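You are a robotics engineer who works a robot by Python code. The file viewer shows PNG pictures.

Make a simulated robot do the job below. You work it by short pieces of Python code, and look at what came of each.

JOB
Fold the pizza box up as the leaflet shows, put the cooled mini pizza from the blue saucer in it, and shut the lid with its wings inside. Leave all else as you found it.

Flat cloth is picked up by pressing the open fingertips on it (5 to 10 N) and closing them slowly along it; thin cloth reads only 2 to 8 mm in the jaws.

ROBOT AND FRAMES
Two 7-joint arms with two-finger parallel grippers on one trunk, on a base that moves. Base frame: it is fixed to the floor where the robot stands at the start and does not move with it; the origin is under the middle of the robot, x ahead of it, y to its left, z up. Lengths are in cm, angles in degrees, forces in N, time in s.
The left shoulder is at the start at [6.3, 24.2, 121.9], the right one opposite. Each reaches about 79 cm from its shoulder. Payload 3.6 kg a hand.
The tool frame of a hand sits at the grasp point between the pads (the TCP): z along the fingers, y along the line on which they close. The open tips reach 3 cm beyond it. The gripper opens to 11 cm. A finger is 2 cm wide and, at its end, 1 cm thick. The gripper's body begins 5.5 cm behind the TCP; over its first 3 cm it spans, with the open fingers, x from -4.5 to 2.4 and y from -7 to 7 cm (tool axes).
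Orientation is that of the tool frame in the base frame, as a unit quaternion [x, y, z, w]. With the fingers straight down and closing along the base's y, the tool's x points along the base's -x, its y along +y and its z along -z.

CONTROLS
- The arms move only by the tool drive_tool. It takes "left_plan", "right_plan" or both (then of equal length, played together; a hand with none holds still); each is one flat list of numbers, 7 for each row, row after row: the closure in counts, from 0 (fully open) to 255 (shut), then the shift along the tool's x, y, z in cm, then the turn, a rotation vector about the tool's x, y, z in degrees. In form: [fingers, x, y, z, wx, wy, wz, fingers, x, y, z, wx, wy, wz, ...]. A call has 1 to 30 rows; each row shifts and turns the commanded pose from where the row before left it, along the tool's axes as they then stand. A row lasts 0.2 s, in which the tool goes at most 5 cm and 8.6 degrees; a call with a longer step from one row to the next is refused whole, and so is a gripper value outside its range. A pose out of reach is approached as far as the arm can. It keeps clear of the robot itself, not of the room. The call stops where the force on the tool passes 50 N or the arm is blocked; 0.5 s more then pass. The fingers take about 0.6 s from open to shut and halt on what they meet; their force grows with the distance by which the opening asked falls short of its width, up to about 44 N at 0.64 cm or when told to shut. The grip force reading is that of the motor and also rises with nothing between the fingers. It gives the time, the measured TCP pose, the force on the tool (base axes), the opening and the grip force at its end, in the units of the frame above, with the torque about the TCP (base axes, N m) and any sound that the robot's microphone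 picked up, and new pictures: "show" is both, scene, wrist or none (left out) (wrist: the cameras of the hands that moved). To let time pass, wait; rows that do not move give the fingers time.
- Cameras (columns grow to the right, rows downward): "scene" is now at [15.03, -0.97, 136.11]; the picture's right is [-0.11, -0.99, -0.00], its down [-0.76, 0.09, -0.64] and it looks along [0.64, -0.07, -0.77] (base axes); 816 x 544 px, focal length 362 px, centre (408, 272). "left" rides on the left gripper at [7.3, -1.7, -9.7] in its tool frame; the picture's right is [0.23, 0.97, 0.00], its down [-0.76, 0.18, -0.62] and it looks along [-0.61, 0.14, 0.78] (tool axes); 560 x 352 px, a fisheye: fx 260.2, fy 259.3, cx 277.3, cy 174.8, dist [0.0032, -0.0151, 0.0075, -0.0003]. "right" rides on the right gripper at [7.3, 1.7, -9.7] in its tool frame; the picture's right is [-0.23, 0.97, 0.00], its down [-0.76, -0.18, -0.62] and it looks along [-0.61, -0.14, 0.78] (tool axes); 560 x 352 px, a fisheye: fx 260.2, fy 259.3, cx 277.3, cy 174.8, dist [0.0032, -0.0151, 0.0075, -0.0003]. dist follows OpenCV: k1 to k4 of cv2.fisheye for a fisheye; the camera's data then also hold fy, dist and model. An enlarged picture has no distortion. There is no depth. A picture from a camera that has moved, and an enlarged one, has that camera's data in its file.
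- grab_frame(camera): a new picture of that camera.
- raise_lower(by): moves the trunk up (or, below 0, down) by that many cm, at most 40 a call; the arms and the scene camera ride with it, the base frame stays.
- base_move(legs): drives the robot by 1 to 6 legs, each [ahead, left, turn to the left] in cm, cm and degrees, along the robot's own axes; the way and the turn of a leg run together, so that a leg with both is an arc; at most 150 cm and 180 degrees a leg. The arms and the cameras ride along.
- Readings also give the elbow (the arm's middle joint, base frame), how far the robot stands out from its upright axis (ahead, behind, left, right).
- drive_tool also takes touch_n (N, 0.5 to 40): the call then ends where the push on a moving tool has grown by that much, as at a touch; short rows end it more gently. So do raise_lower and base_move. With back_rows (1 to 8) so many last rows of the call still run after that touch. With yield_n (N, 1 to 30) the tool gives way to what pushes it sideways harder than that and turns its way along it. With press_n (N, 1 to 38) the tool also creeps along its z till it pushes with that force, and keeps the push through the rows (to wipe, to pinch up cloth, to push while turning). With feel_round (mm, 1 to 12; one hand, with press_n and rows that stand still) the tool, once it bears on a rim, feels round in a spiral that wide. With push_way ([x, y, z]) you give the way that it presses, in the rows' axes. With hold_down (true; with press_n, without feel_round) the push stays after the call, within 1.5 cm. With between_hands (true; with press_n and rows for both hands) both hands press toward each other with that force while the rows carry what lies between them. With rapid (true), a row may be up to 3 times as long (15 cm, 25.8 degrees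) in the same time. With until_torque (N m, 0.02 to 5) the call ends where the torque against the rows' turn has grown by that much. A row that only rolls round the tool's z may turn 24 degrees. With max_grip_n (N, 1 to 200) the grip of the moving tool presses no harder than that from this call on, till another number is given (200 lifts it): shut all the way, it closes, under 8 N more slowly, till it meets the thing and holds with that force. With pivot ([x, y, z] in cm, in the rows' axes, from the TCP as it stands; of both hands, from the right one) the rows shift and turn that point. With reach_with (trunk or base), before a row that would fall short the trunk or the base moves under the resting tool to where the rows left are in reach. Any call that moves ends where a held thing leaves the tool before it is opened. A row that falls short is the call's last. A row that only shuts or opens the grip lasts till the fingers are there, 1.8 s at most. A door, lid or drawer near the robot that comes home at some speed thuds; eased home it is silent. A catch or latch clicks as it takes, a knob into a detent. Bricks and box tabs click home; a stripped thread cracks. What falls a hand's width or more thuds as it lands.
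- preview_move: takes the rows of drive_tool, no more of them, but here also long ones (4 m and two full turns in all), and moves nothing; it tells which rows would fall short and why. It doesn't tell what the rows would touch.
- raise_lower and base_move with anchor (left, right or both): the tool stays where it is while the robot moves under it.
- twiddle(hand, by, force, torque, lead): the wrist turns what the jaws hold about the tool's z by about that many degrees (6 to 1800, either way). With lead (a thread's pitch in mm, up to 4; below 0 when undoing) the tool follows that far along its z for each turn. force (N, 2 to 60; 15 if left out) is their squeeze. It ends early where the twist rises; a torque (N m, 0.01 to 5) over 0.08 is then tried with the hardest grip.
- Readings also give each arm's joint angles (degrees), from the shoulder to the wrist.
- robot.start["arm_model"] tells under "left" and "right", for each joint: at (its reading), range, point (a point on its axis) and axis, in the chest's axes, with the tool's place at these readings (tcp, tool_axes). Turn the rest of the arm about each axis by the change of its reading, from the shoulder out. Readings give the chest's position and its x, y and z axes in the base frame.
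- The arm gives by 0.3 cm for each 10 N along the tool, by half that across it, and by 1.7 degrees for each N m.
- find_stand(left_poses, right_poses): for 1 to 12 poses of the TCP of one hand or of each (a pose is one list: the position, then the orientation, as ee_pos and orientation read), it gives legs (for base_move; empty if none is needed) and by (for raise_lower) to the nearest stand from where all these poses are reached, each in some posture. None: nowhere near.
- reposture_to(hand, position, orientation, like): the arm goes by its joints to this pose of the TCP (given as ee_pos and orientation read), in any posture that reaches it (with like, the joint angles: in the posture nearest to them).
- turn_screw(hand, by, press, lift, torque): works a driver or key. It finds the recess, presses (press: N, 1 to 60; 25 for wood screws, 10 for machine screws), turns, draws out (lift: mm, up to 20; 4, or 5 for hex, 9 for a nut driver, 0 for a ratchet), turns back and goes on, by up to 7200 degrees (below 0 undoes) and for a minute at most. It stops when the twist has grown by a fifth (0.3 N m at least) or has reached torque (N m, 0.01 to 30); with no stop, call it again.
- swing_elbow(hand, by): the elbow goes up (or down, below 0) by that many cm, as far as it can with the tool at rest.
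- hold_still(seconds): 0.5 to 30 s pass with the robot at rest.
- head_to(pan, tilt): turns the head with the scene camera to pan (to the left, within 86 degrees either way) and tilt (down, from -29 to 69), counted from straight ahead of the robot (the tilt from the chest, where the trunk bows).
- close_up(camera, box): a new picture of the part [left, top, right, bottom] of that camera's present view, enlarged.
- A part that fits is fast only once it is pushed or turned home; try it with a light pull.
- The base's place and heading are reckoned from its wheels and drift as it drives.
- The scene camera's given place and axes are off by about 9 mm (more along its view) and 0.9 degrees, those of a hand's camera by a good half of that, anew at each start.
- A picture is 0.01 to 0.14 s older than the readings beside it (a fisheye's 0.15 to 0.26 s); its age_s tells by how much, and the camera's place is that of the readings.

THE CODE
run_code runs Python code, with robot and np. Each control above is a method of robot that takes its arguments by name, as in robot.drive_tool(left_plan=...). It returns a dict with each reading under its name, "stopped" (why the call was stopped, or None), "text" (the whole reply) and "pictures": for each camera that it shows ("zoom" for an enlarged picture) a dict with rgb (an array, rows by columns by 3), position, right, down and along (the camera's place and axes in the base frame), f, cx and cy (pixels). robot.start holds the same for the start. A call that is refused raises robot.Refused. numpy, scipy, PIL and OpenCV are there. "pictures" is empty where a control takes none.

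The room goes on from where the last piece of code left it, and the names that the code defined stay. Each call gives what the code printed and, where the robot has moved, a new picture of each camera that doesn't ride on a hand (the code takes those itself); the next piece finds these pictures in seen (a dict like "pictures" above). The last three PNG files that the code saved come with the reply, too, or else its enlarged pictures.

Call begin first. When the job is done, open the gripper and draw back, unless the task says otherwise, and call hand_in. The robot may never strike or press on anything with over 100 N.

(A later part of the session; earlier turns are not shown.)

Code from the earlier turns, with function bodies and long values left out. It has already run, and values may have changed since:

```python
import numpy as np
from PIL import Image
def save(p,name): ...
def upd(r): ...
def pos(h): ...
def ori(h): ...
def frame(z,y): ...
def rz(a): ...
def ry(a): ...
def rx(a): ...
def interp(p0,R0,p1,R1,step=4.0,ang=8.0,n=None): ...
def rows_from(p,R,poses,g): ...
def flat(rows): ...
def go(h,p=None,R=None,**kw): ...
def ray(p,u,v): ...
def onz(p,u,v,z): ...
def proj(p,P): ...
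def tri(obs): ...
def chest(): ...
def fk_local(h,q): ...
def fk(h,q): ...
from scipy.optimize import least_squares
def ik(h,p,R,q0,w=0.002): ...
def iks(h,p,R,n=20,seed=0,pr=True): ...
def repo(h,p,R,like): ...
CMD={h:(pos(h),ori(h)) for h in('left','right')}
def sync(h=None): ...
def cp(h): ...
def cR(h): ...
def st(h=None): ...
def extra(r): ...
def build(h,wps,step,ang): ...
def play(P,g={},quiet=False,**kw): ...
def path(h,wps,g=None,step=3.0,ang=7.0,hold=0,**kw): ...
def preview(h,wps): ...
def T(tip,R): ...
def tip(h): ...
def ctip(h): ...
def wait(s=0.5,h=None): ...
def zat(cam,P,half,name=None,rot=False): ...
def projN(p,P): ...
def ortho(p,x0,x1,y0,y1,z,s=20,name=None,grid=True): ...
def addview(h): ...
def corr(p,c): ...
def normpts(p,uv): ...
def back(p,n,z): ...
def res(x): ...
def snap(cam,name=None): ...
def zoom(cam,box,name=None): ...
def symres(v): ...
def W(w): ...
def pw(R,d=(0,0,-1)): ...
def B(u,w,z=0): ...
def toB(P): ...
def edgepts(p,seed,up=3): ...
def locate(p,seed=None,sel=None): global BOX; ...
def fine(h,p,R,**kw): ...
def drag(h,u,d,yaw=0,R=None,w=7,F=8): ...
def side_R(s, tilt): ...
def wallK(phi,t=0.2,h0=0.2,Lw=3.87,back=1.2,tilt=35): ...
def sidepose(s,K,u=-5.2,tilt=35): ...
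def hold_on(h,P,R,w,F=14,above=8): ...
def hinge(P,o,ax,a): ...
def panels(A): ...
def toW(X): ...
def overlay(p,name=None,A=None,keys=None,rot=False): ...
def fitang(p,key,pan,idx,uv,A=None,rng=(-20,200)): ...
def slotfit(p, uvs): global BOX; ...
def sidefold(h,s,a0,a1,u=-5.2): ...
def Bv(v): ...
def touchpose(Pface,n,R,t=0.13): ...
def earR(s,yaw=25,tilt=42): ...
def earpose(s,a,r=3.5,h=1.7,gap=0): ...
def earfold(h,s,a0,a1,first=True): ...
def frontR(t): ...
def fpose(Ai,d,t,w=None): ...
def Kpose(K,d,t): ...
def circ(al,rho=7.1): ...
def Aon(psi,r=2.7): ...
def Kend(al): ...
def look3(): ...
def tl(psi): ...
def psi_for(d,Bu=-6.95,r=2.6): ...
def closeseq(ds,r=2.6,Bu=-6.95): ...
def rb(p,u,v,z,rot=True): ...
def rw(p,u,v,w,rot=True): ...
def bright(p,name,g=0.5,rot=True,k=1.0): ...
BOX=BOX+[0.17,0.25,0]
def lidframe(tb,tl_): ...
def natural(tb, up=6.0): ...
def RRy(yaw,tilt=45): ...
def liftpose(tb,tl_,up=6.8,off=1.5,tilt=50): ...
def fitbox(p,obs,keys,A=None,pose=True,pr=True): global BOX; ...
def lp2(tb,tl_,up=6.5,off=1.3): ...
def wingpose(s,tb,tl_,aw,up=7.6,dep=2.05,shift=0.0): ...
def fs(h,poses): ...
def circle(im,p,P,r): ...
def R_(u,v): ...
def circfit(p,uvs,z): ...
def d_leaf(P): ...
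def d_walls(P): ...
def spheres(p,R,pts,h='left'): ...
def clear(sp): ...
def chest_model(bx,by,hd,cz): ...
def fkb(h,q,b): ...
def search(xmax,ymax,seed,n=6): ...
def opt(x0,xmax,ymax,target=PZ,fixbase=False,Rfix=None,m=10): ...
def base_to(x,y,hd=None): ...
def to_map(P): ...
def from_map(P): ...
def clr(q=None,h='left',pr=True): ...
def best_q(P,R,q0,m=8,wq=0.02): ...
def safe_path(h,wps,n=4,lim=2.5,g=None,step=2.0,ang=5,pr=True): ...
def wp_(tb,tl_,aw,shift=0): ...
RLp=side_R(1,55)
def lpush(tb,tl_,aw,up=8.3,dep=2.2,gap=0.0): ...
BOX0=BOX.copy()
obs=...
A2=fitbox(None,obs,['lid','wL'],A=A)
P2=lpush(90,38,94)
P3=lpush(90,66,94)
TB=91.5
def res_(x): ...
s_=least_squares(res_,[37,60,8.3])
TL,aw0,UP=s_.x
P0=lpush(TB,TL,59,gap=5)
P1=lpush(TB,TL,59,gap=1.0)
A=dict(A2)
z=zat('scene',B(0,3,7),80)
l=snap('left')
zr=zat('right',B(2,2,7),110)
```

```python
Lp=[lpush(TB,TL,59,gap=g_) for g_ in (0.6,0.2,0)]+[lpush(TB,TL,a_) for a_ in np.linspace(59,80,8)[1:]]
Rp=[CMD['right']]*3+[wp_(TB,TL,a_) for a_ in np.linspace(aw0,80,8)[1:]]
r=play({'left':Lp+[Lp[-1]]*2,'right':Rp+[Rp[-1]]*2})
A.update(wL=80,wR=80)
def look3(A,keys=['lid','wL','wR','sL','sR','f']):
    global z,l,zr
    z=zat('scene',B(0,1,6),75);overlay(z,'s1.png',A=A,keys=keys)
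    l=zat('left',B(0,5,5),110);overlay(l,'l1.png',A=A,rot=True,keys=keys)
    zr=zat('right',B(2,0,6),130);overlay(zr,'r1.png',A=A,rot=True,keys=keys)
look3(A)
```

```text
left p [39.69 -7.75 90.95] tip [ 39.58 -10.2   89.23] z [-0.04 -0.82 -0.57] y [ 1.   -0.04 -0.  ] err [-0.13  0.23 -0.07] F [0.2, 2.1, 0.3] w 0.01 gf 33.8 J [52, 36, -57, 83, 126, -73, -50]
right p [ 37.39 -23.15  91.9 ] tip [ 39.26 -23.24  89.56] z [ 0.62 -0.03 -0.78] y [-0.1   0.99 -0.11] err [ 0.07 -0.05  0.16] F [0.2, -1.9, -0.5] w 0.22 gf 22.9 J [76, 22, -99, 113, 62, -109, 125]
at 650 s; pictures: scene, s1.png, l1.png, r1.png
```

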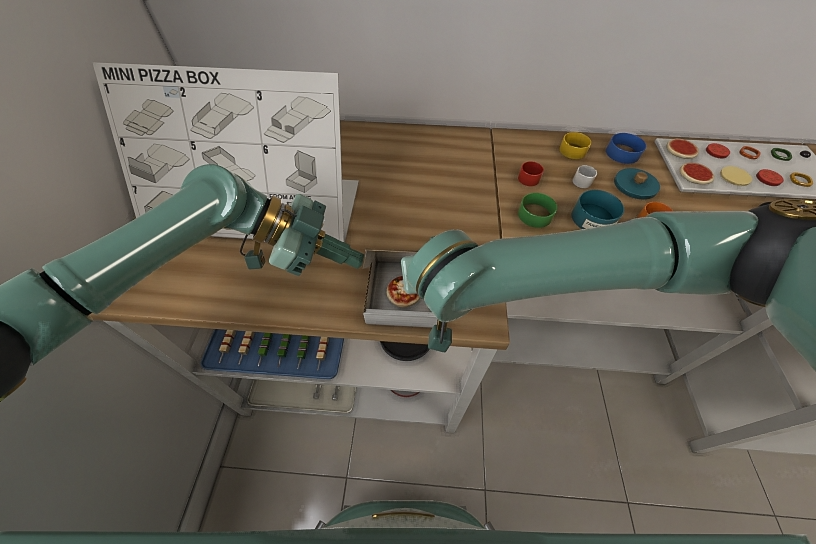

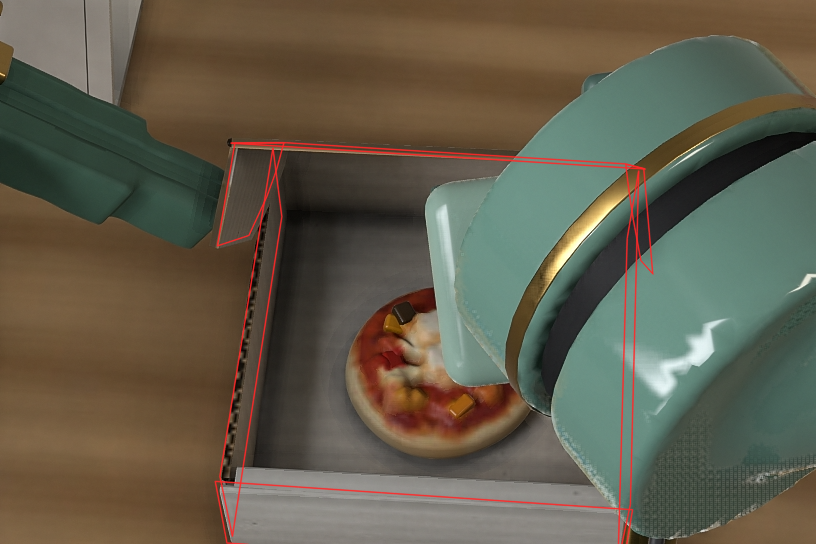

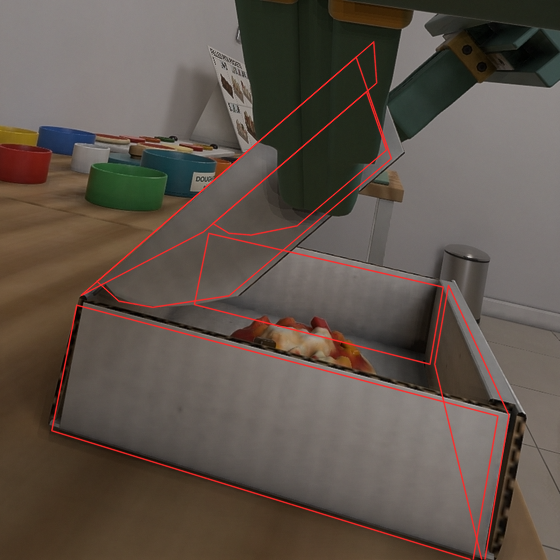

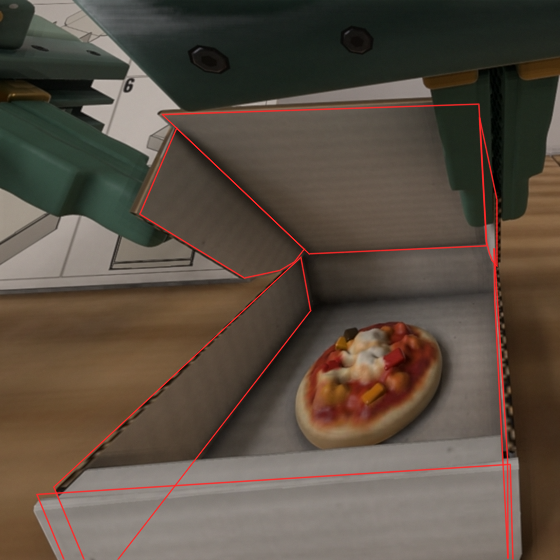

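```python
Lp=[lpush(TB,TL,a_) for a_ in np.linspace(80,95,7)[1:]]
Rp=[wp_(TB,TL,a_) for a_ in np.linspace(80,92,7)[1:]]
r=play({'left':Lp+[Lp[-1]]*2,'right':Rp+[Rp[-1]]*2})
A.update(wL=93,wR=92)
look3(A)
Image.fromarray(np.ascontiguousarray(zr['rgb'][::-1,::-1])).save('r2.png')
Image.fromarray(z['rgb']).save('s2.png')
overlay(zr,'r1.png',A=A,rot=True,keys=['lid','wL','wR','sL','sR','f'])
```

```text
left p [39.73 -8.13 90.84] tip [ 39.63 -10.58  89.12] z [-0.03 -0.82 -0.57] y [ 1.   -0.04 -0.  ] err [ 0.08  0.35 -0.06] F [0.0, 3.3, -0.1] w 0.01 gf 33.8 J [52, 36, -57, 83, 125, -72, -50]
right p [ 37.39 -22.83  91.78] tip [ 39.27 -22.91  89.44] z [ 0.63 -0.03 -0.78] y [0.07 1.   0.02] err [ 0.07 -0.16  0.06] F [0.1, -4.1, 0.5] w 0.22 gf 23.1 J [73, 22, -96, 113, 61, -110, 135]
at 651 s; pictures: scene, r2.png, s2.png, r1.png
```

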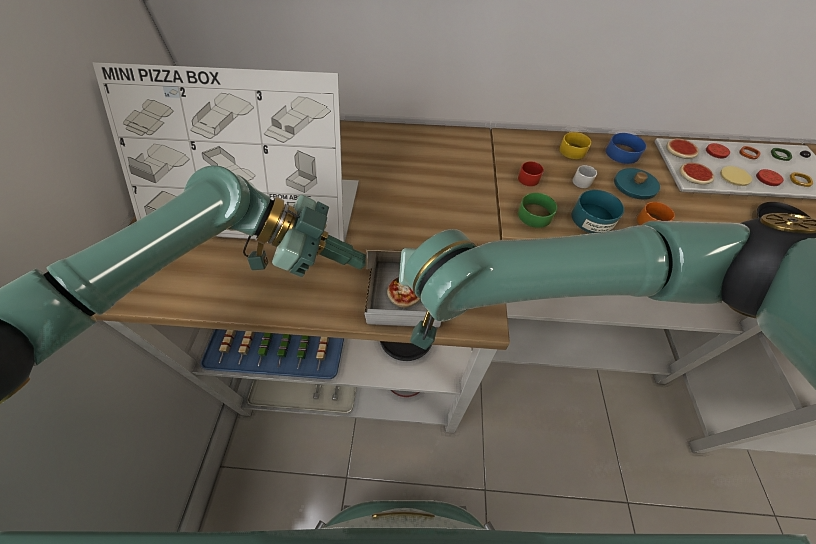

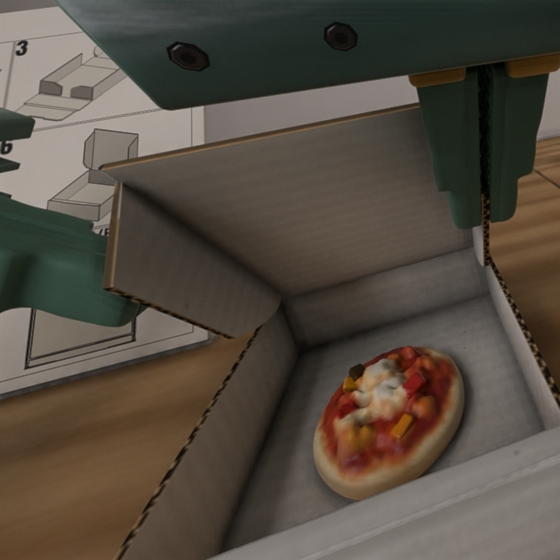

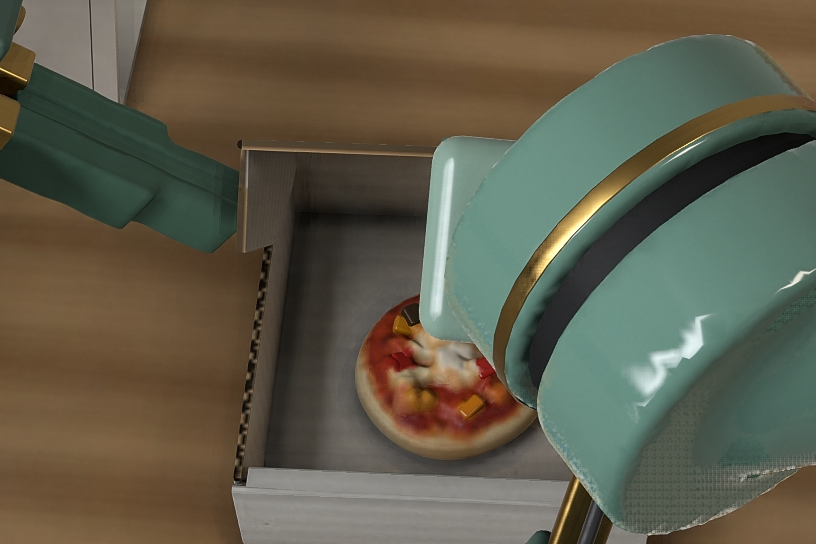

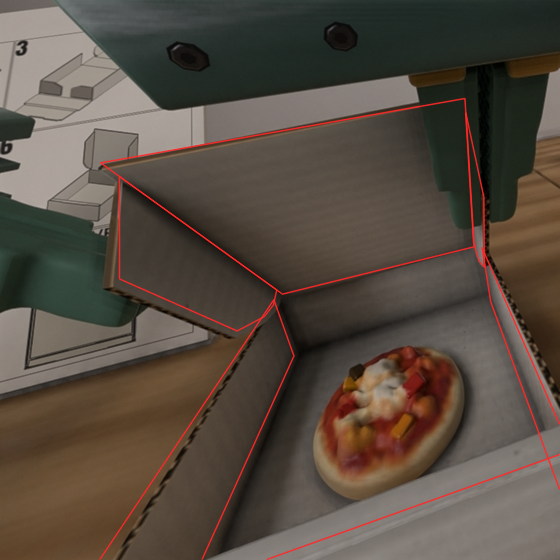

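```python
BOX1=BOX.copy()
U=lambda u,v:(560-u,560-v)
obs=[(z,'f',2,233,485),(z,'lid',2,241,146),(z,'wL',4,245,251),(z,'wL',5,245,149),
(zr,'lid',2,*U(103,167)),(zr,'wL',5,*U(119,181)),(zr,'wL',4,*U(109,289)),(zr,'wL',3,*U(232,337)),(zr,'sR',2,*U(490,264)),(zr,'lid',1,*U(283,298))]
A2=fitbox(None,obs,['lid','wL'],A=A)
print(BOX-BOX1)
overlay(z,'s1.png',A=A2,keys=['lid','wL','wR','sL','sR','f']);overlay(zr,'r1.png',A=A2,rot=True,keys=['lid','wL','wR','sL','sR','f'])
z5=zat('right',B(4,-5.8,5),35,'r2.png',rot=True)
```

```text
{'lid': 37.6, 'wL': 87.3} [ 39.66 -17.32  -2.02] 15.7
[-0.1752315  -0.1873489   0.15116438]
at 651 s; pictures: s1.png, r1.png, r2.png
```

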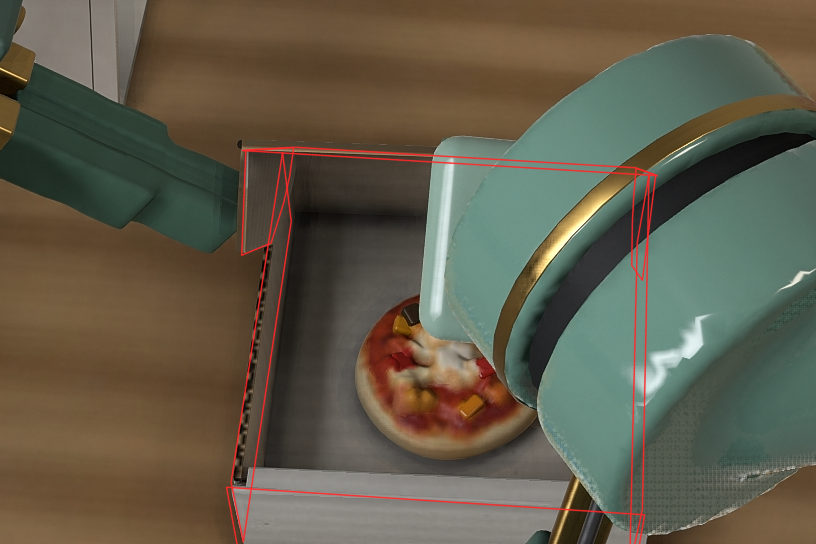

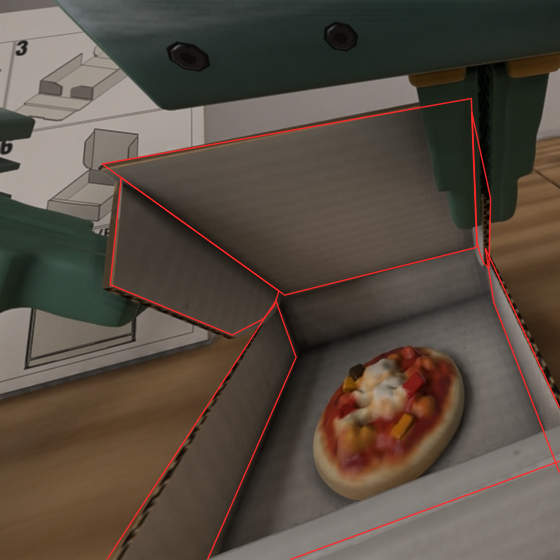

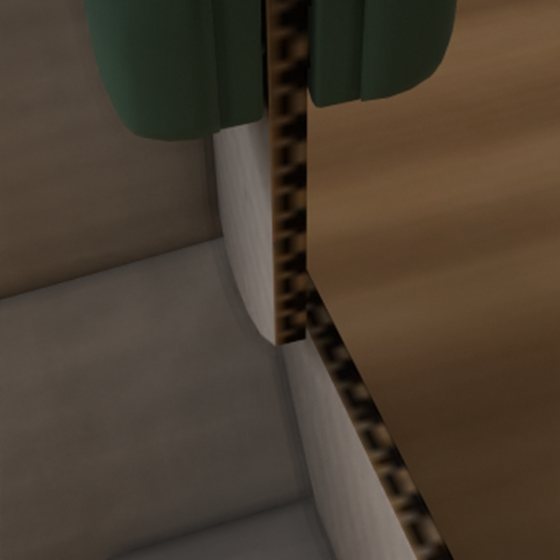

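```python
BOXfit=BOX.copy();BOX=BOX1.copy()
Lp=[lpush(TB,TL,95,gap=g_) for g_ in (-0.1,-0.2,-0.3)]
r=play({'left':Lp+[Lp[-1]]*2})
ts=np.linspace(TL,48,9)[1:]
Lp=[lpush(TB,t_,95,gap=-0.3) for t_ in ts];Rp=[wp_(TB,t_,92) for t_ in ts]
r=play({'left':Lp+[Lp[-1]]*2,'right':Rp+[Rp[-1]]*2})
A.update(lid=48,wL=92)
z=zat('scene',B(0,1,6),75,'s1.png')
l=zat('left',B(2,5,5),80,'l1.png',rot=True)
zr=zat('right',B(2,0,6),130,'r1.png',rot=True)
```

```text
left p [39.77 -8.58 91.01] tip [ 39.68 -11.03  89.28] z [-0.03 -0.82 -0.58] y [ 1.   -0.04 -0.  ] err [0.11 0.2  0.1 ] F [-0.2, 6.3, 0.8] w 0.01 gf 33.7 J [52, 35, -57, 83, 125, -72, -50]
left p [38.99 -8.48 89.5 ] tip [ 38.9  -10.94  87.78] z [-0.03 -0.82 -0.57] y [ 1.   -0.04 -0.  ] err [ 0.14  0.27 -0.05] F [-0.2, 3.1, 1.1] w 0.01 gf 34.1 J [50, 35, -57, 84, 124, -71, -51]
right p [ 36.22 -22.84  90.  ] tip [ 38.5  -22.95  88.05] z [ 0.76 -0.04 -0.65] y [0.07 1.   0.02] err [ 0.15 -0.21  0.02] F [0.0, -4.5, -0.5] w 0.22 gf 22.8 J [69, 21, -102, 114, 47, -115, 144]
at 655 s; pictures: scene, s1.png, l1.png, r1.png
```

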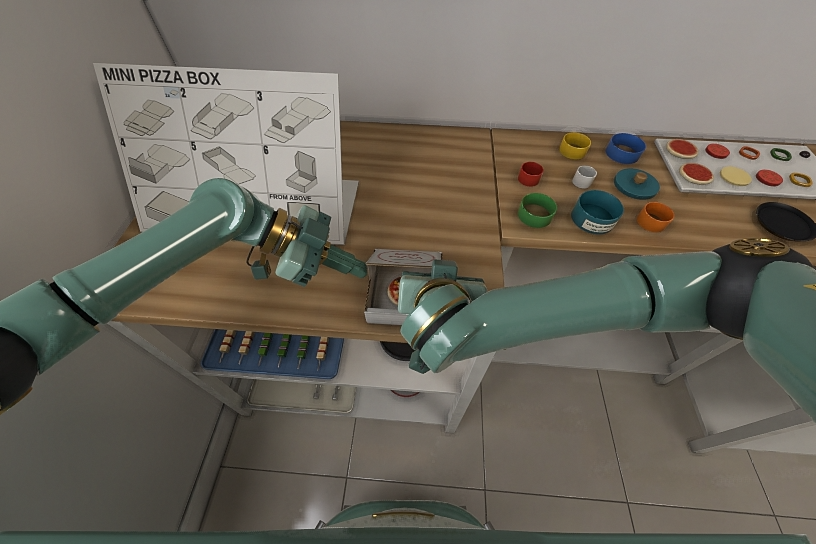

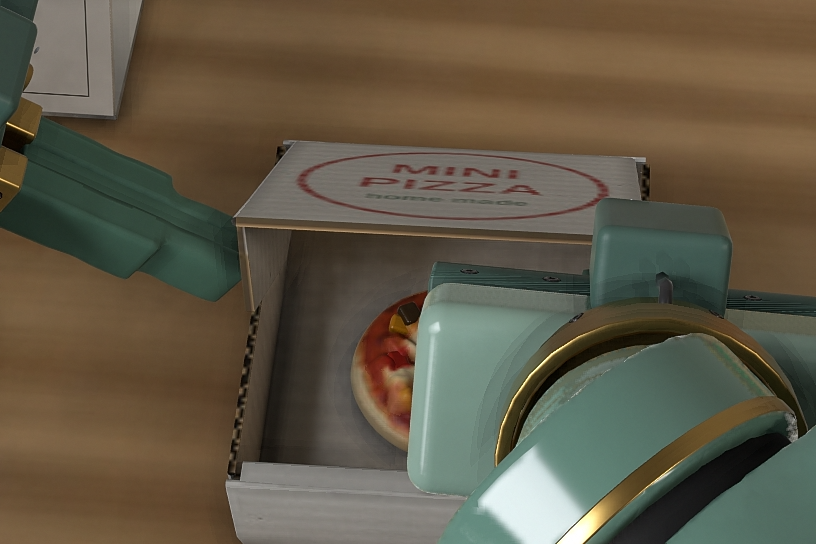

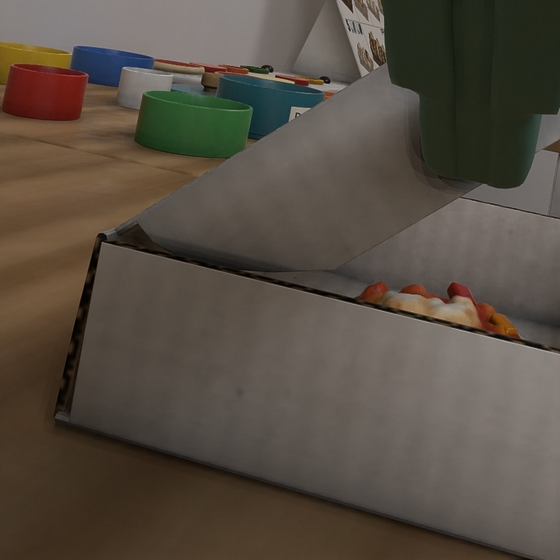

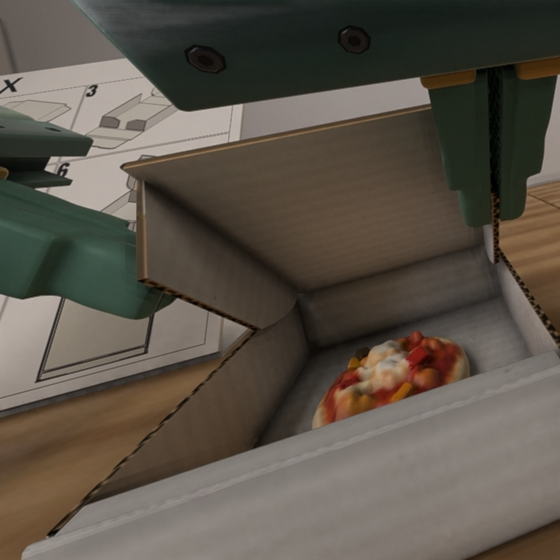

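```python
ts=np.linspace(48,63.5,13)[1:]
Lp=[lpush(TB,t_,95,gap=-0.3) for t_ in ts];Rp=[wp_(TB,t_,92) for t_ in ts]
r=play({'left':Lp+[Lp[-1]]*2,'right':Rp+[Rp[-1]]*2})
A.update(lid=63.5,wL=92)
z=zat('scene',B(0,1,6),75,'s1.png')
l=zat('left',B(1,5,5),90,'l1.png',rot=True)
zr=zat('right',B(2,0,6),130,'r1.png',rot=True)
```

```text
left p [38.22 -8.62 87.29] tip [ 38.12 -11.07  85.57] z [-0.03 -0.82 -0.57] y [ 1.   -0.04 -0.  ] err [ 0.08  0.11 -0.05] F [-0.5, 3.8, 1.2] w 0.01 gf 34.5 J [47, 35, -57, 82, 123, -70, -54]
right p [ 35.12 -22.72  87.2 ] tip [ 37.83 -22.85  85.92] z [ 0.9  -0.04 -0.43] y [0.06 1.   0.03] err [ 0.25 -0.14  0.11] F [0.7, -2.8, -0.2] w 0.23 gf 23.3 J [60, 19, -108, 109, 26, -120, 151]
at 658 s; pictures: scene, s1.png, l1.png, r1.png
```

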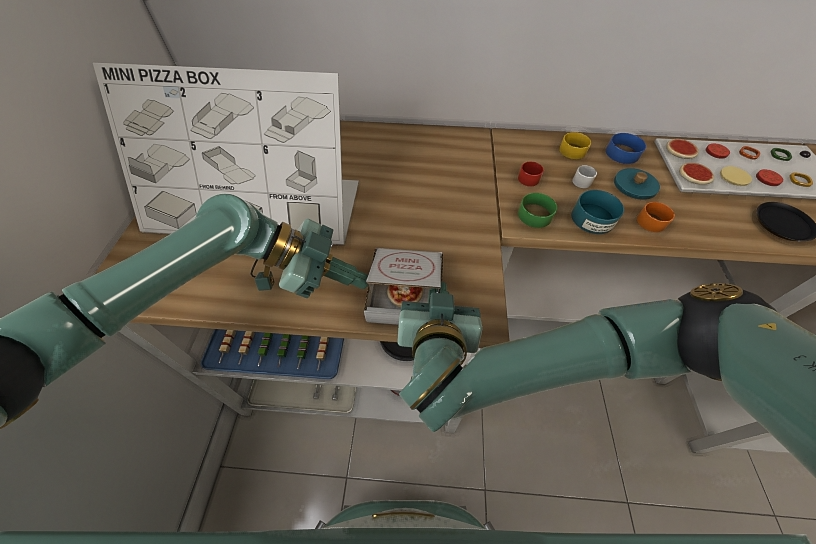

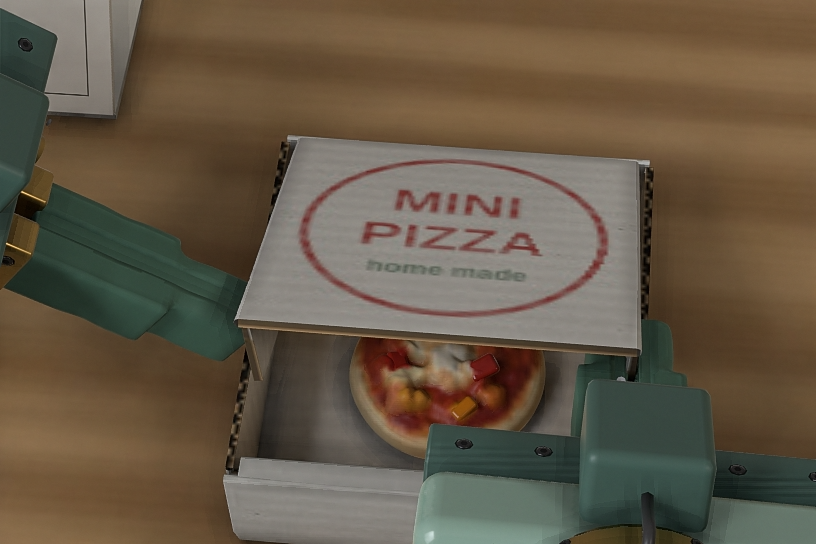

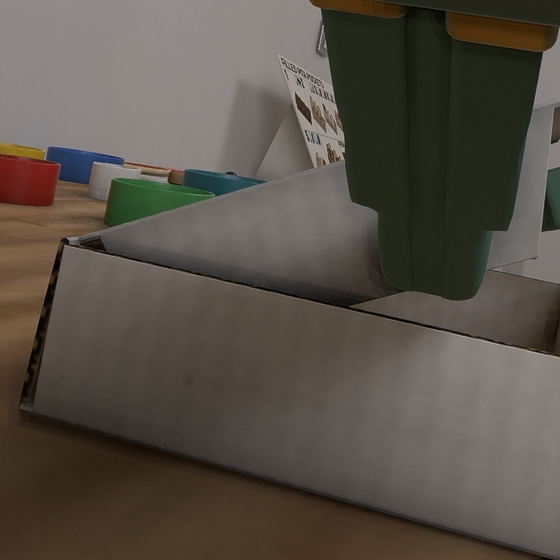

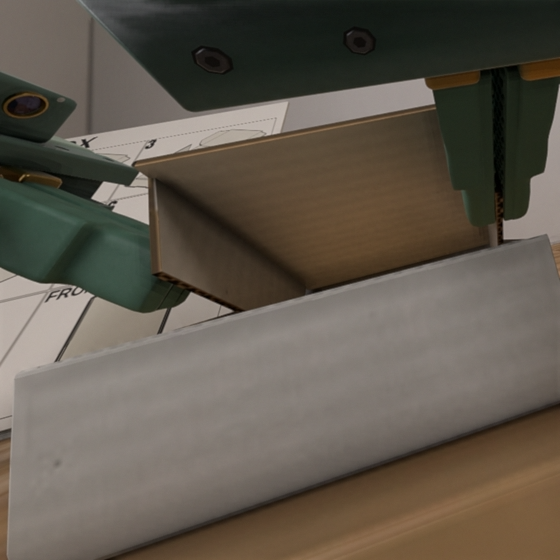

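```python
BOXc=BOX.copy()
r=play({'left':[lpush(TB,63.5,95,gap=g_) for g_ in (-0.1,0.1,0.3,0.6,1.2,2.0,3.0)]})
p_=cp('left')
RL2=side_R(1,45)
def ltop(tb,tl_,up=8.5,w=0.0,gap=0.0,R=None):
    o,a,n=lidframe(tb,tl_)
    return touchpose(o+up*a+np.array([0,w,0])-gap*n,-n,R or RL2)
print(np.round(ltop(TB,63.5,gap=2)[0],2), np.round(ltop(TB,90)[0],2))
r=path('left',[(p_+[0,0,5.0],RLp)],step=2)
r=path('left',[ltop(TB,63.5,gap=2.0)],step=2,hold=2)
z=zat('scene',B(0,0,5),75,'s1.png')
l=zat('left',B(1,5,5),110,'l1.png',rot=True)
zr=zat('right',B(2,0,6),130,'r1.png',rot=True)
```

```text
left p [38.29 -5.37 86.88] tip [38.19 -7.83 85.16] z [-0.03 -0.82 -0.57] y [ 1.   -0.04 -0.  ] err [ 0.15  0.07 -0.2 ] F [-0.6, 0.4, 0.0] w 0.01 gf 33.3 J [47, 38, -57, 81, 127, -72, -58]
[ 39.93 -15.02  92.56] [ 37.85 -14.94  86.74]
left p [38.16 -5.26 91.96] tip [38.07 -7.71 90.24] z [-0.03 -0.82 -0.57] y [ 1.   -0.03 -0.  ] err [ 0.02  0.18 -0.12] F [0.1, -0.2, -0.6] w 0.01 gf 33.5 J [50, 42, -56, 89, 128, -73, -50]
left p [ 40.04 -14.92  92.66] tip [ 39.96 -17.04  90.54] z [-0.03 -0.71 -0.71] y [ 1.   -0.04  0.  ] err [0.11 0.1  0.1 ] F [0.4, 0.2, 0.1] w 0.01 gf 34.3 J [60, 28, -66, 86, 112, -72, -31]
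at 662 s; pictures: scene, s1.png, l1.png, r1.png
```

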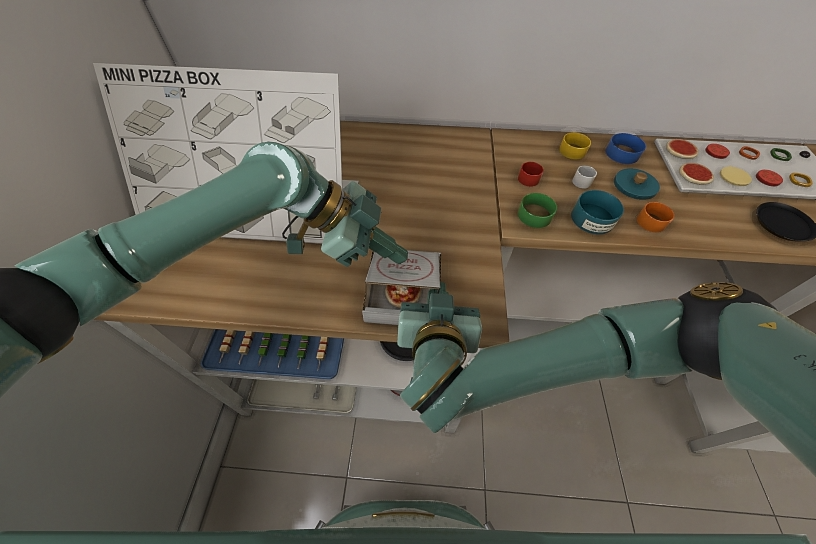

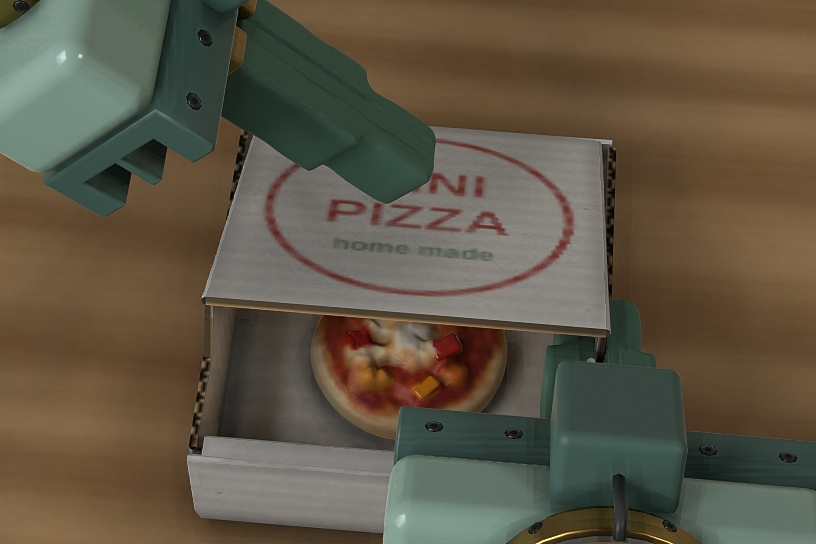

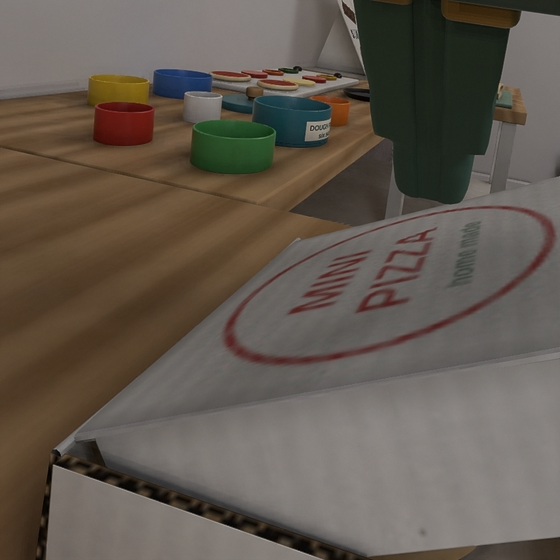

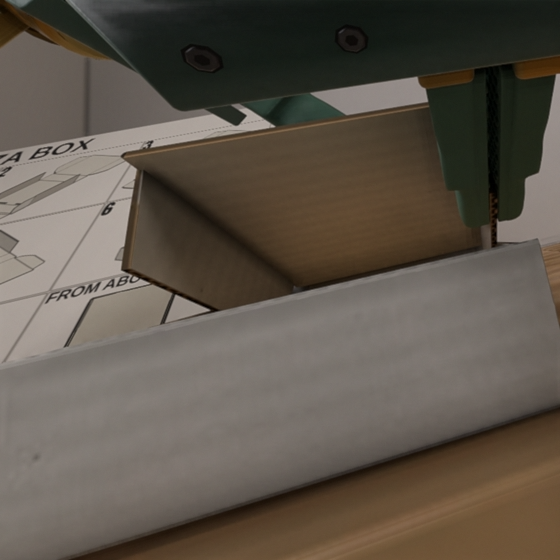

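```python
obs=[(z,'f',2,189,455),(z,'f',1,198,516),(z,'b',3,611,141),(z,'lid',2,204,300),(z,'lid',3,609,332)]
A.update(b=TB,lid=63.5)
A2=fitbox(None,obs,['lid'],A=A)
print(BOX-BOXc)
TL2=A2['lid']
r=path('left',[ltop(TB,TL2,gap=0.6)],step=0.7)
r=path('left',[ltop(TB,TL2,gap=-0.25)],step=0.15,touch_n=1.5,hold=0)
print(r['stopped']); st('right')
r=wait(0.5) if False else None
l=zat('left',B(-1,0,7.5),60,'l1.png',rot=True)
```

```text
{'lid': 62.7} [ 39.97 -17.23  -2.65] 4.8
[ 0.13451839 -0.09740548 -0.479817  ]
left p [ 39.45 -15.01  91.57] tip [ 39.37 -17.13  89.45] z [-0.03 -0.71 -0.71] y [ 1.   -0.04  0.  ] err [-0.1   0.08  0.17] F [-0.7, -0.8, 0.0] w 0.01 gf 33.9 J [59, 28, -66, 86, 110, -71, -32]
  >> stopped in row 6 (left hand): the force on the tool changed by as much as was asked; the commanded pose now lies on the row's line, as far along as the tool got
left p [ 39.31 -15.02  90.85] tip [ 39.24 -17.14  88.72] z [-0.02 -0.71 -0.71] y [ 1.   -0.04  0.  ] err [0. 0. 0.] F [0.0, -0.4, 0.9] w 0.01 gf 33.9 J [58, 28, -66, 86, 110, -70, -33]
stopped in row 6 (left hand): the force on the tool changed by as much as was asked; the commanded pose now lies on the row's line, as far along as the tool got
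right p [ 34.92 -22.71  87.15] tip [ 37.63 -22.81  85.86] z [ 0.9  -0.03 -0.43] y [0.05 1.   0.03] err [ 0.05 -0.13  0.06] F [-1.4, 0.2, -1.3] w 0.22 gf 23.1 J [61, 19, -108, 109, 26, -120, 151]
at 664 s; pictures: scene, l1.png
```

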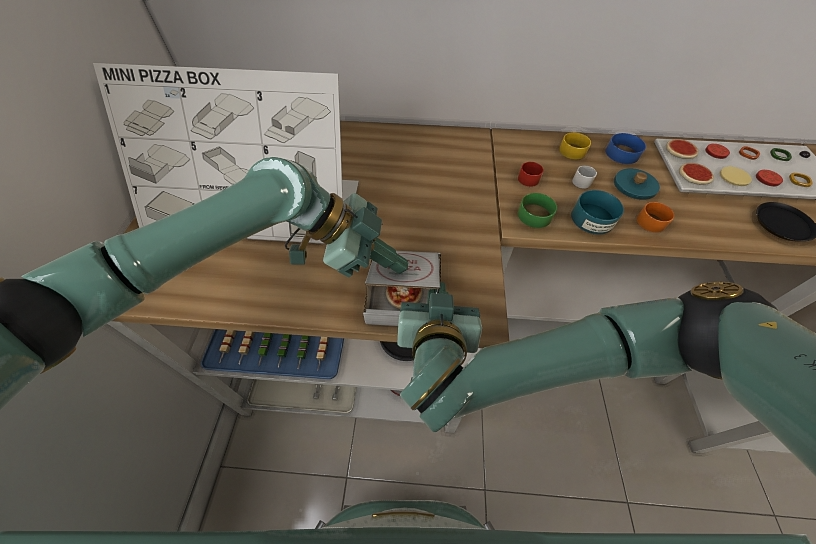

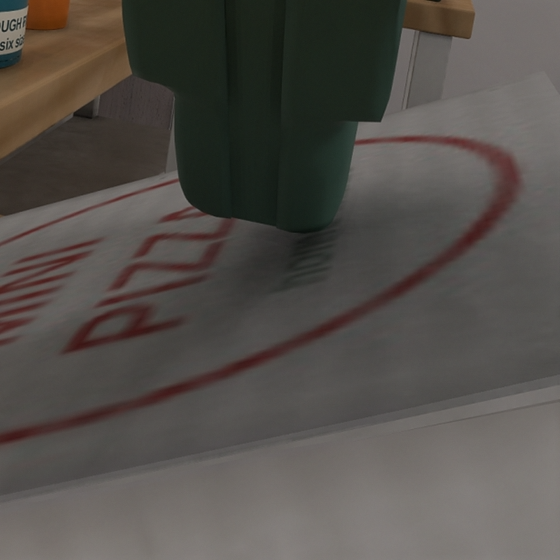

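```python
p0,R0=CMD['right']
r=play({'right':[(p0,R0)]*4},g={'right':W(1.6)},max_grip_n=200)
print(r['stopped'])
zax=R0.apply([0,0,1])
r=path('right',[(p0-zax*5.5,R0)],step=0.8,hold=1)
print(r['stopped'])
st('left')
z=zat('scene',B(0,0,5),75,'s1.png')
zr=zat('right',B(0,0,6),130,'r1.png',rot=True)
```

```text
right p [ 34.96 -22.7   87.11] tip [ 37.67 -22.79  85.82] z [ 0.9  -0.03 -0.43] y [0.05 1.   0.03] err [ 0.09 -0.12  0.02] F [-0.5, -0.7, -0.4] w 1.64 gf 0.0 J [61, 19, -108, 109, 26, -120, 151]
None
right p [ 29.96 -22.41  89.46] tip [ 32.67 -22.51  88.17] z [ 0.9  -0.03 -0.43] y [0.05 1.   0.03] err [ 0.07 -0.02  0.04] F [-0.4, 0.6, 0.6] w 1.64 gf 0.1 J [50, 20, -101, 118, 24, -132, 148]
None
left p [ 39.32 -15.04  90.82] tip [ 39.23 -17.16  88.7 ] z [-0.03 -0.71 -0.71] y [ 1.   -0.04 -0.  ] err [ 0.01 -0.02 -0.03] F [-0.2, -0.2, 0.8] w 0.01 gf 34.1 J [58, 28, -66, 86, 110, -70, -33]
at 668 s; pictures: scene, s1.png, r1.png
```

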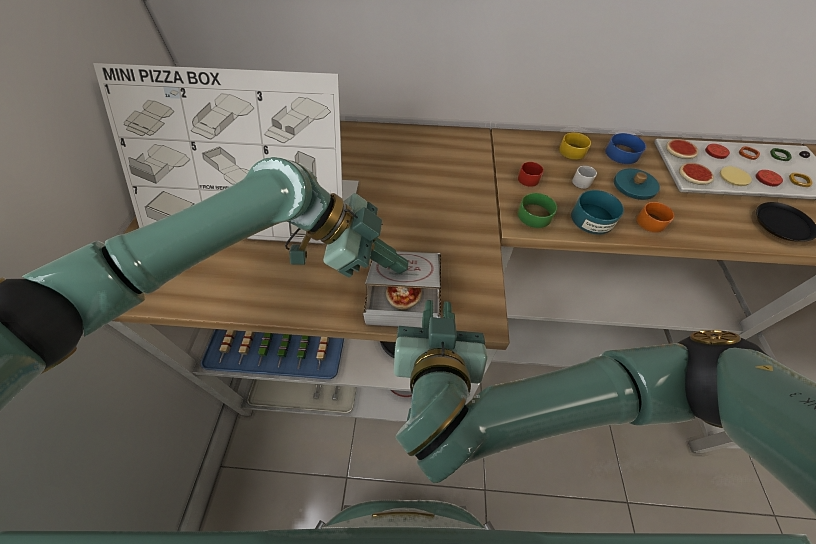

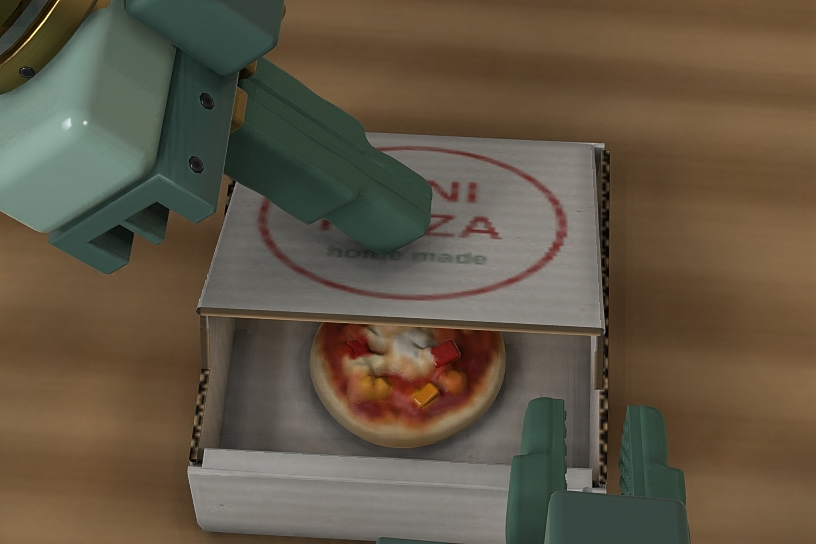

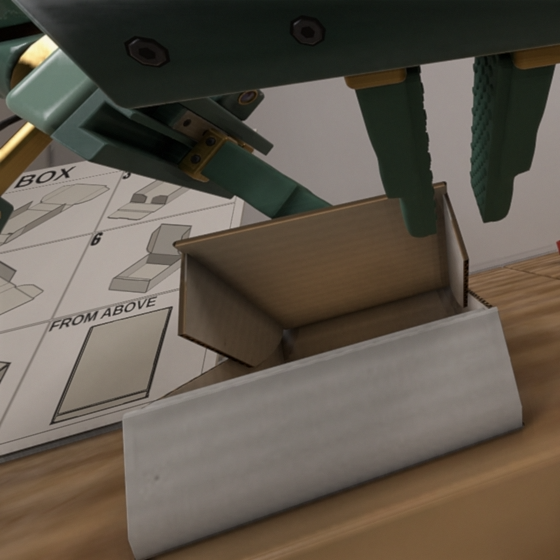

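```python
obs=[(z,'f',2,189,466),(z,'f',1,198,527),(z,'b',3,605,145),(z,'lid',2,198,311),(z,'lid',3,603,332)]
A2=fitbox(None,obs,['lid'],A=A)
TL2=A2['lid']
# where the fingertip is on the lid
def res_(x): return ltop(TB,x[0],up=x[1],w=x[2])[0]-cp('left')
s_=least_squares(res_,[TL2,8.5,0]);print(s_.x.round(2),s_.fun.round(2))
t0,up0,w0=s_.x
# right hand a little higher and back, for a view
p0,R0=CMD['right']
r=path('right',[(p0+[-1,0,3.5],R0)],step=1.5)
ts=np.linspace(t0,84,15)[1:]
r=play({'left':[ltop(TB,t_,up=up0,w=w0) for t_ in ts]},touch_n=8)
print(r['stopped'])
z=zat('scene',B(0,0,4),65,'s1.png')
zr=zat('right',B(0,0,4),110,'r1.png',rot=True)
l=zat('left',B(-2,3,4),110,'l1.png',rot=True)
```

```text
{'lid': 62.4} [ 39.72 -17.23  -1.56] 1.5
[61.94  8.26  0.08] [0. 0. 0.]
  >> right hand out of reach, approached as far as the arm can: row 2 (row 2: the arm would meet the robot's body; short by 0.9 cm and 0.0 degrees)
right p [ 29.32 -22.54  90.87] tip [ 32.02 -22.63  89.57] z [ 0.9  -0.03 -0.43] y [0.05 1.   0.03] err [0. 0. 0.] F [-0.5, 0.0, -0.2] w 1.64 gf 0.0 J [49, 21, -99, 121, 25, -135, 146]
left p [ 38.06 -14.99  87.61] tip [ 37.97 -17.12  85.49] z [-0.03 -0.71 -0.71] y [ 1.   -0.04 -0.01] err [-0.01 -0.   -0.05] F [-0.4, -0.2, 2.0] w 0.01 gf 34.1 J [54, 28, -66, 85, 108, -68, -36]
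None
at 671 s; pictures: scene, s1.png, r1.png, l1.png
```

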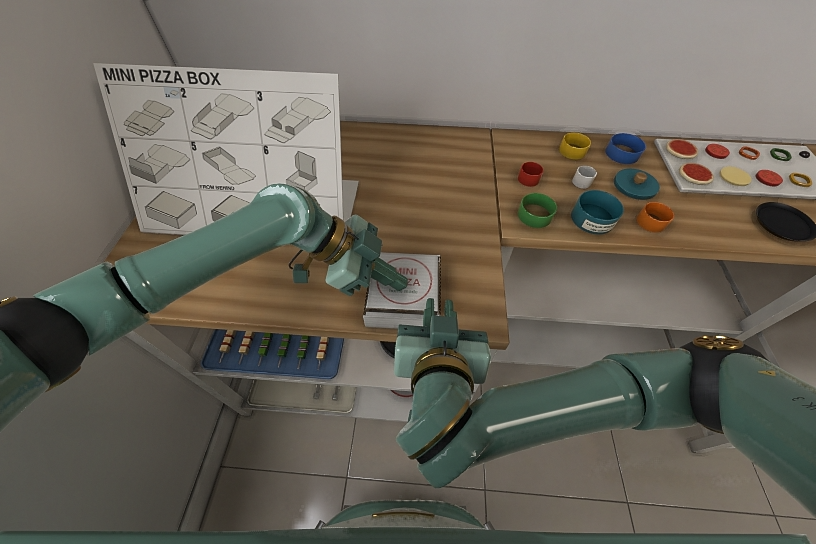

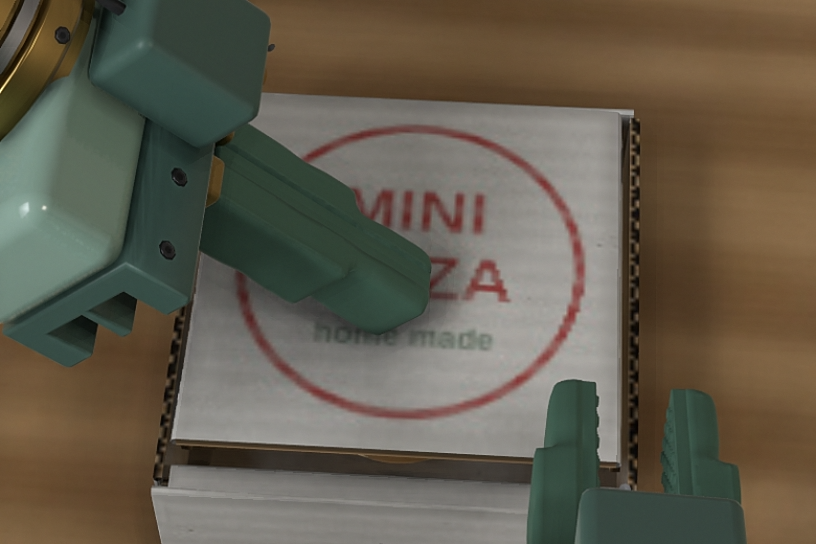

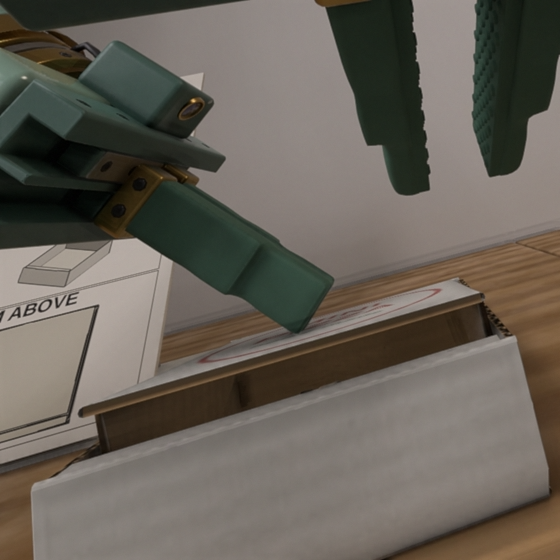

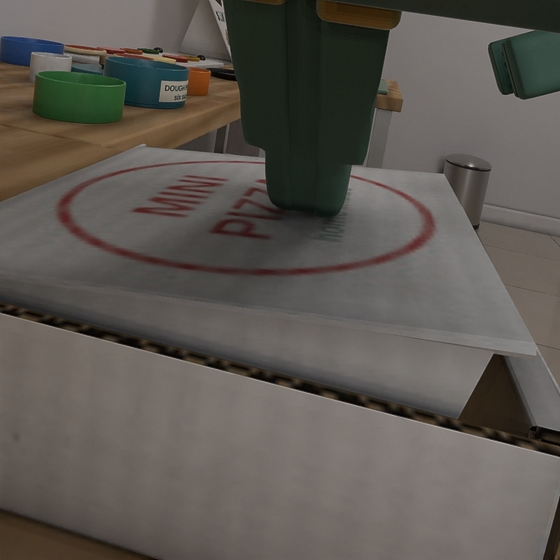

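```python
ts=np.linspace(84,89.0,7)[1:]
r=play({'left':[ltop(TB,t_,up=up0,w=w0) for t_ in ts]},touch_n=6)
print(r['stopped'])
r=upd(robot.hold_still(seconds=0.5)); st('left')
z=zat('scene',B(0,0,4),65,'s1.png')
zr=zat('right',B(0,0,4),110,'r1.png',rot=True)
l=zat('left',B(-4.5,3,4),90,'l1.png',rot=True)
```

```text
left p [ 37.88 -14.99  86.87] tip [ 37.79 -17.11  84.75] z [-0.03 -0.71 -0.71] y [ 1.   -0.04 -0.01] err [-0.1  -0.01 -0.01] F [0.4, -0.4, 2.8] w 0.01 gf 33.8 J [54, 28, -66, 85, 107, -67, -37]
None
left p [ 37.88 -14.99  86.86] tip [ 37.79 -17.11  84.74] z [-0.03 -0.71 -0.71] y [ 1.   -0.04 -0.01] err [-0.1  -0.01 -0.02] F [0.1, 0.1, 2.3] w 0.01 gf 34.6 J [54, 28, -66, 85, 107, -67, -37]
at 673 s; pictures: scene, s1.png, r1.png, l1.png
```

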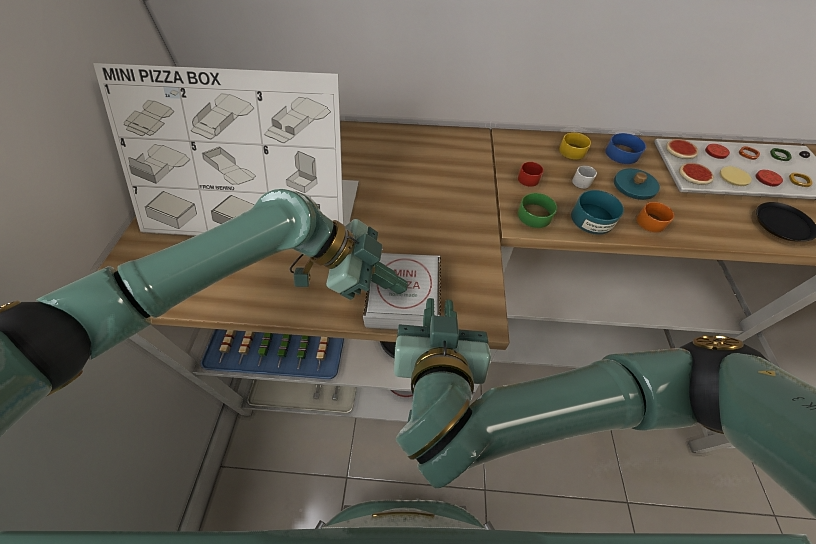

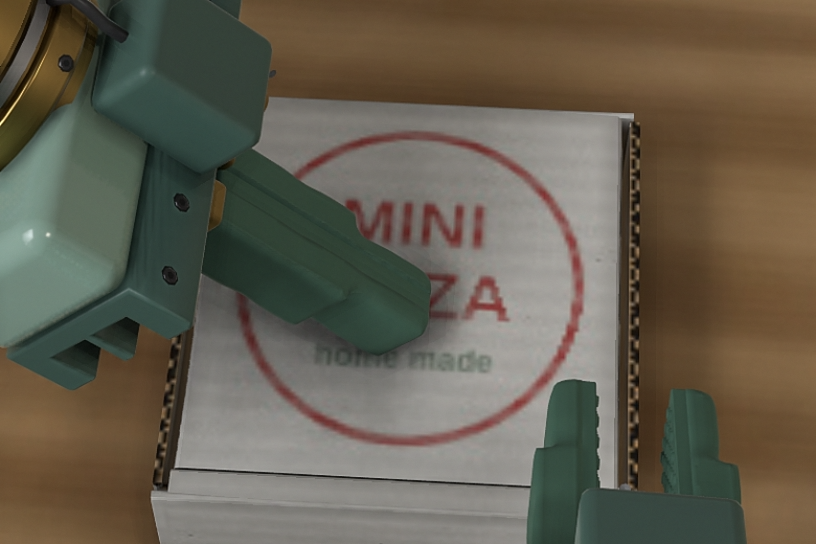

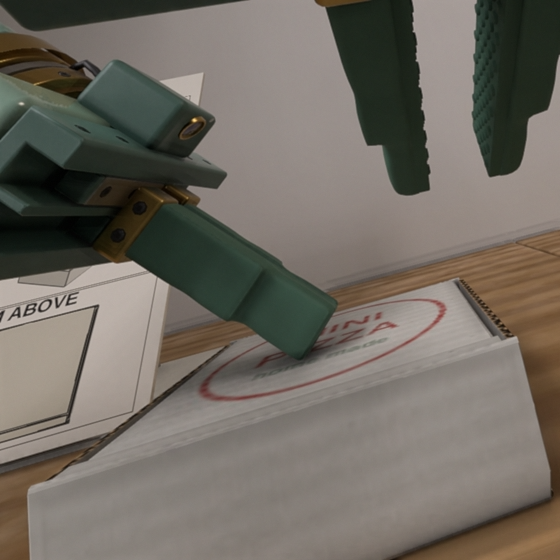

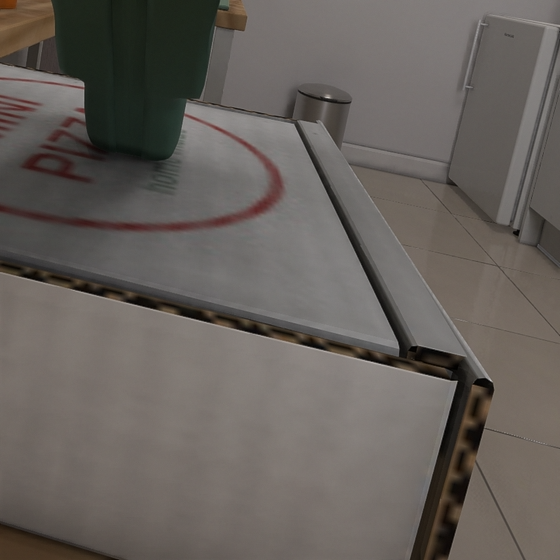

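```python
p0,R0=CMD['left']
r=path('left',[(p0+[0,0,1.0],R0)],step=0.2)
r=path('left',[(p0+[0,0,2.5],R0)],step=0.7)
r=upd(robot.hold_still(seconds=3)); st('left')
z=zat('scene',B(0,0,4),65,'s1.png')
zr=zat('right',B(0,0,4),110,'r1.png',rot=True)
l=zat('left',B(-4.5,3,4),90,'l1.png',rot=True)
```

```text
left p [ 37.94 -14.92  87.88] tip [ 37.84 -17.04  85.76] z [-0.03 -0.71 -0.71] y [ 1.   -0.04 -0.01] err [-0.04  0.06 -0.  ] F [-0.5, -0.2, 0.4] w 0.01 gf 34.4 J [54, 28, -66, 86, 107, -68, -35]
left p [ 38.   -14.98  89.33] tip [ 37.9  -17.1   87.21] z [-0.03 -0.71 -0.71] y [ 1.   -0.04 -0.01] err [ 0.02  0.   -0.05] F [-0.4, 0.1, 0.2] w 0.01 gf 34.0 J [56, 29, -66, 88, 108, -69, -33]
left p [ 38.01 -15.    89.32] tip [ 37.91 -17.12  87.2 ] z [-0.03 -0.71 -0.71] y [ 1.   -0.04 -0.01] err [ 0.03 -0.02 -0.06] F [-0.3, -0.3, 0.2] w 0.01 gf 34.1 J [56, 29, -66, 88, 108, -69, -33]
at 679 s; pictures: scene, s1.png, r1.png, l1.png
```

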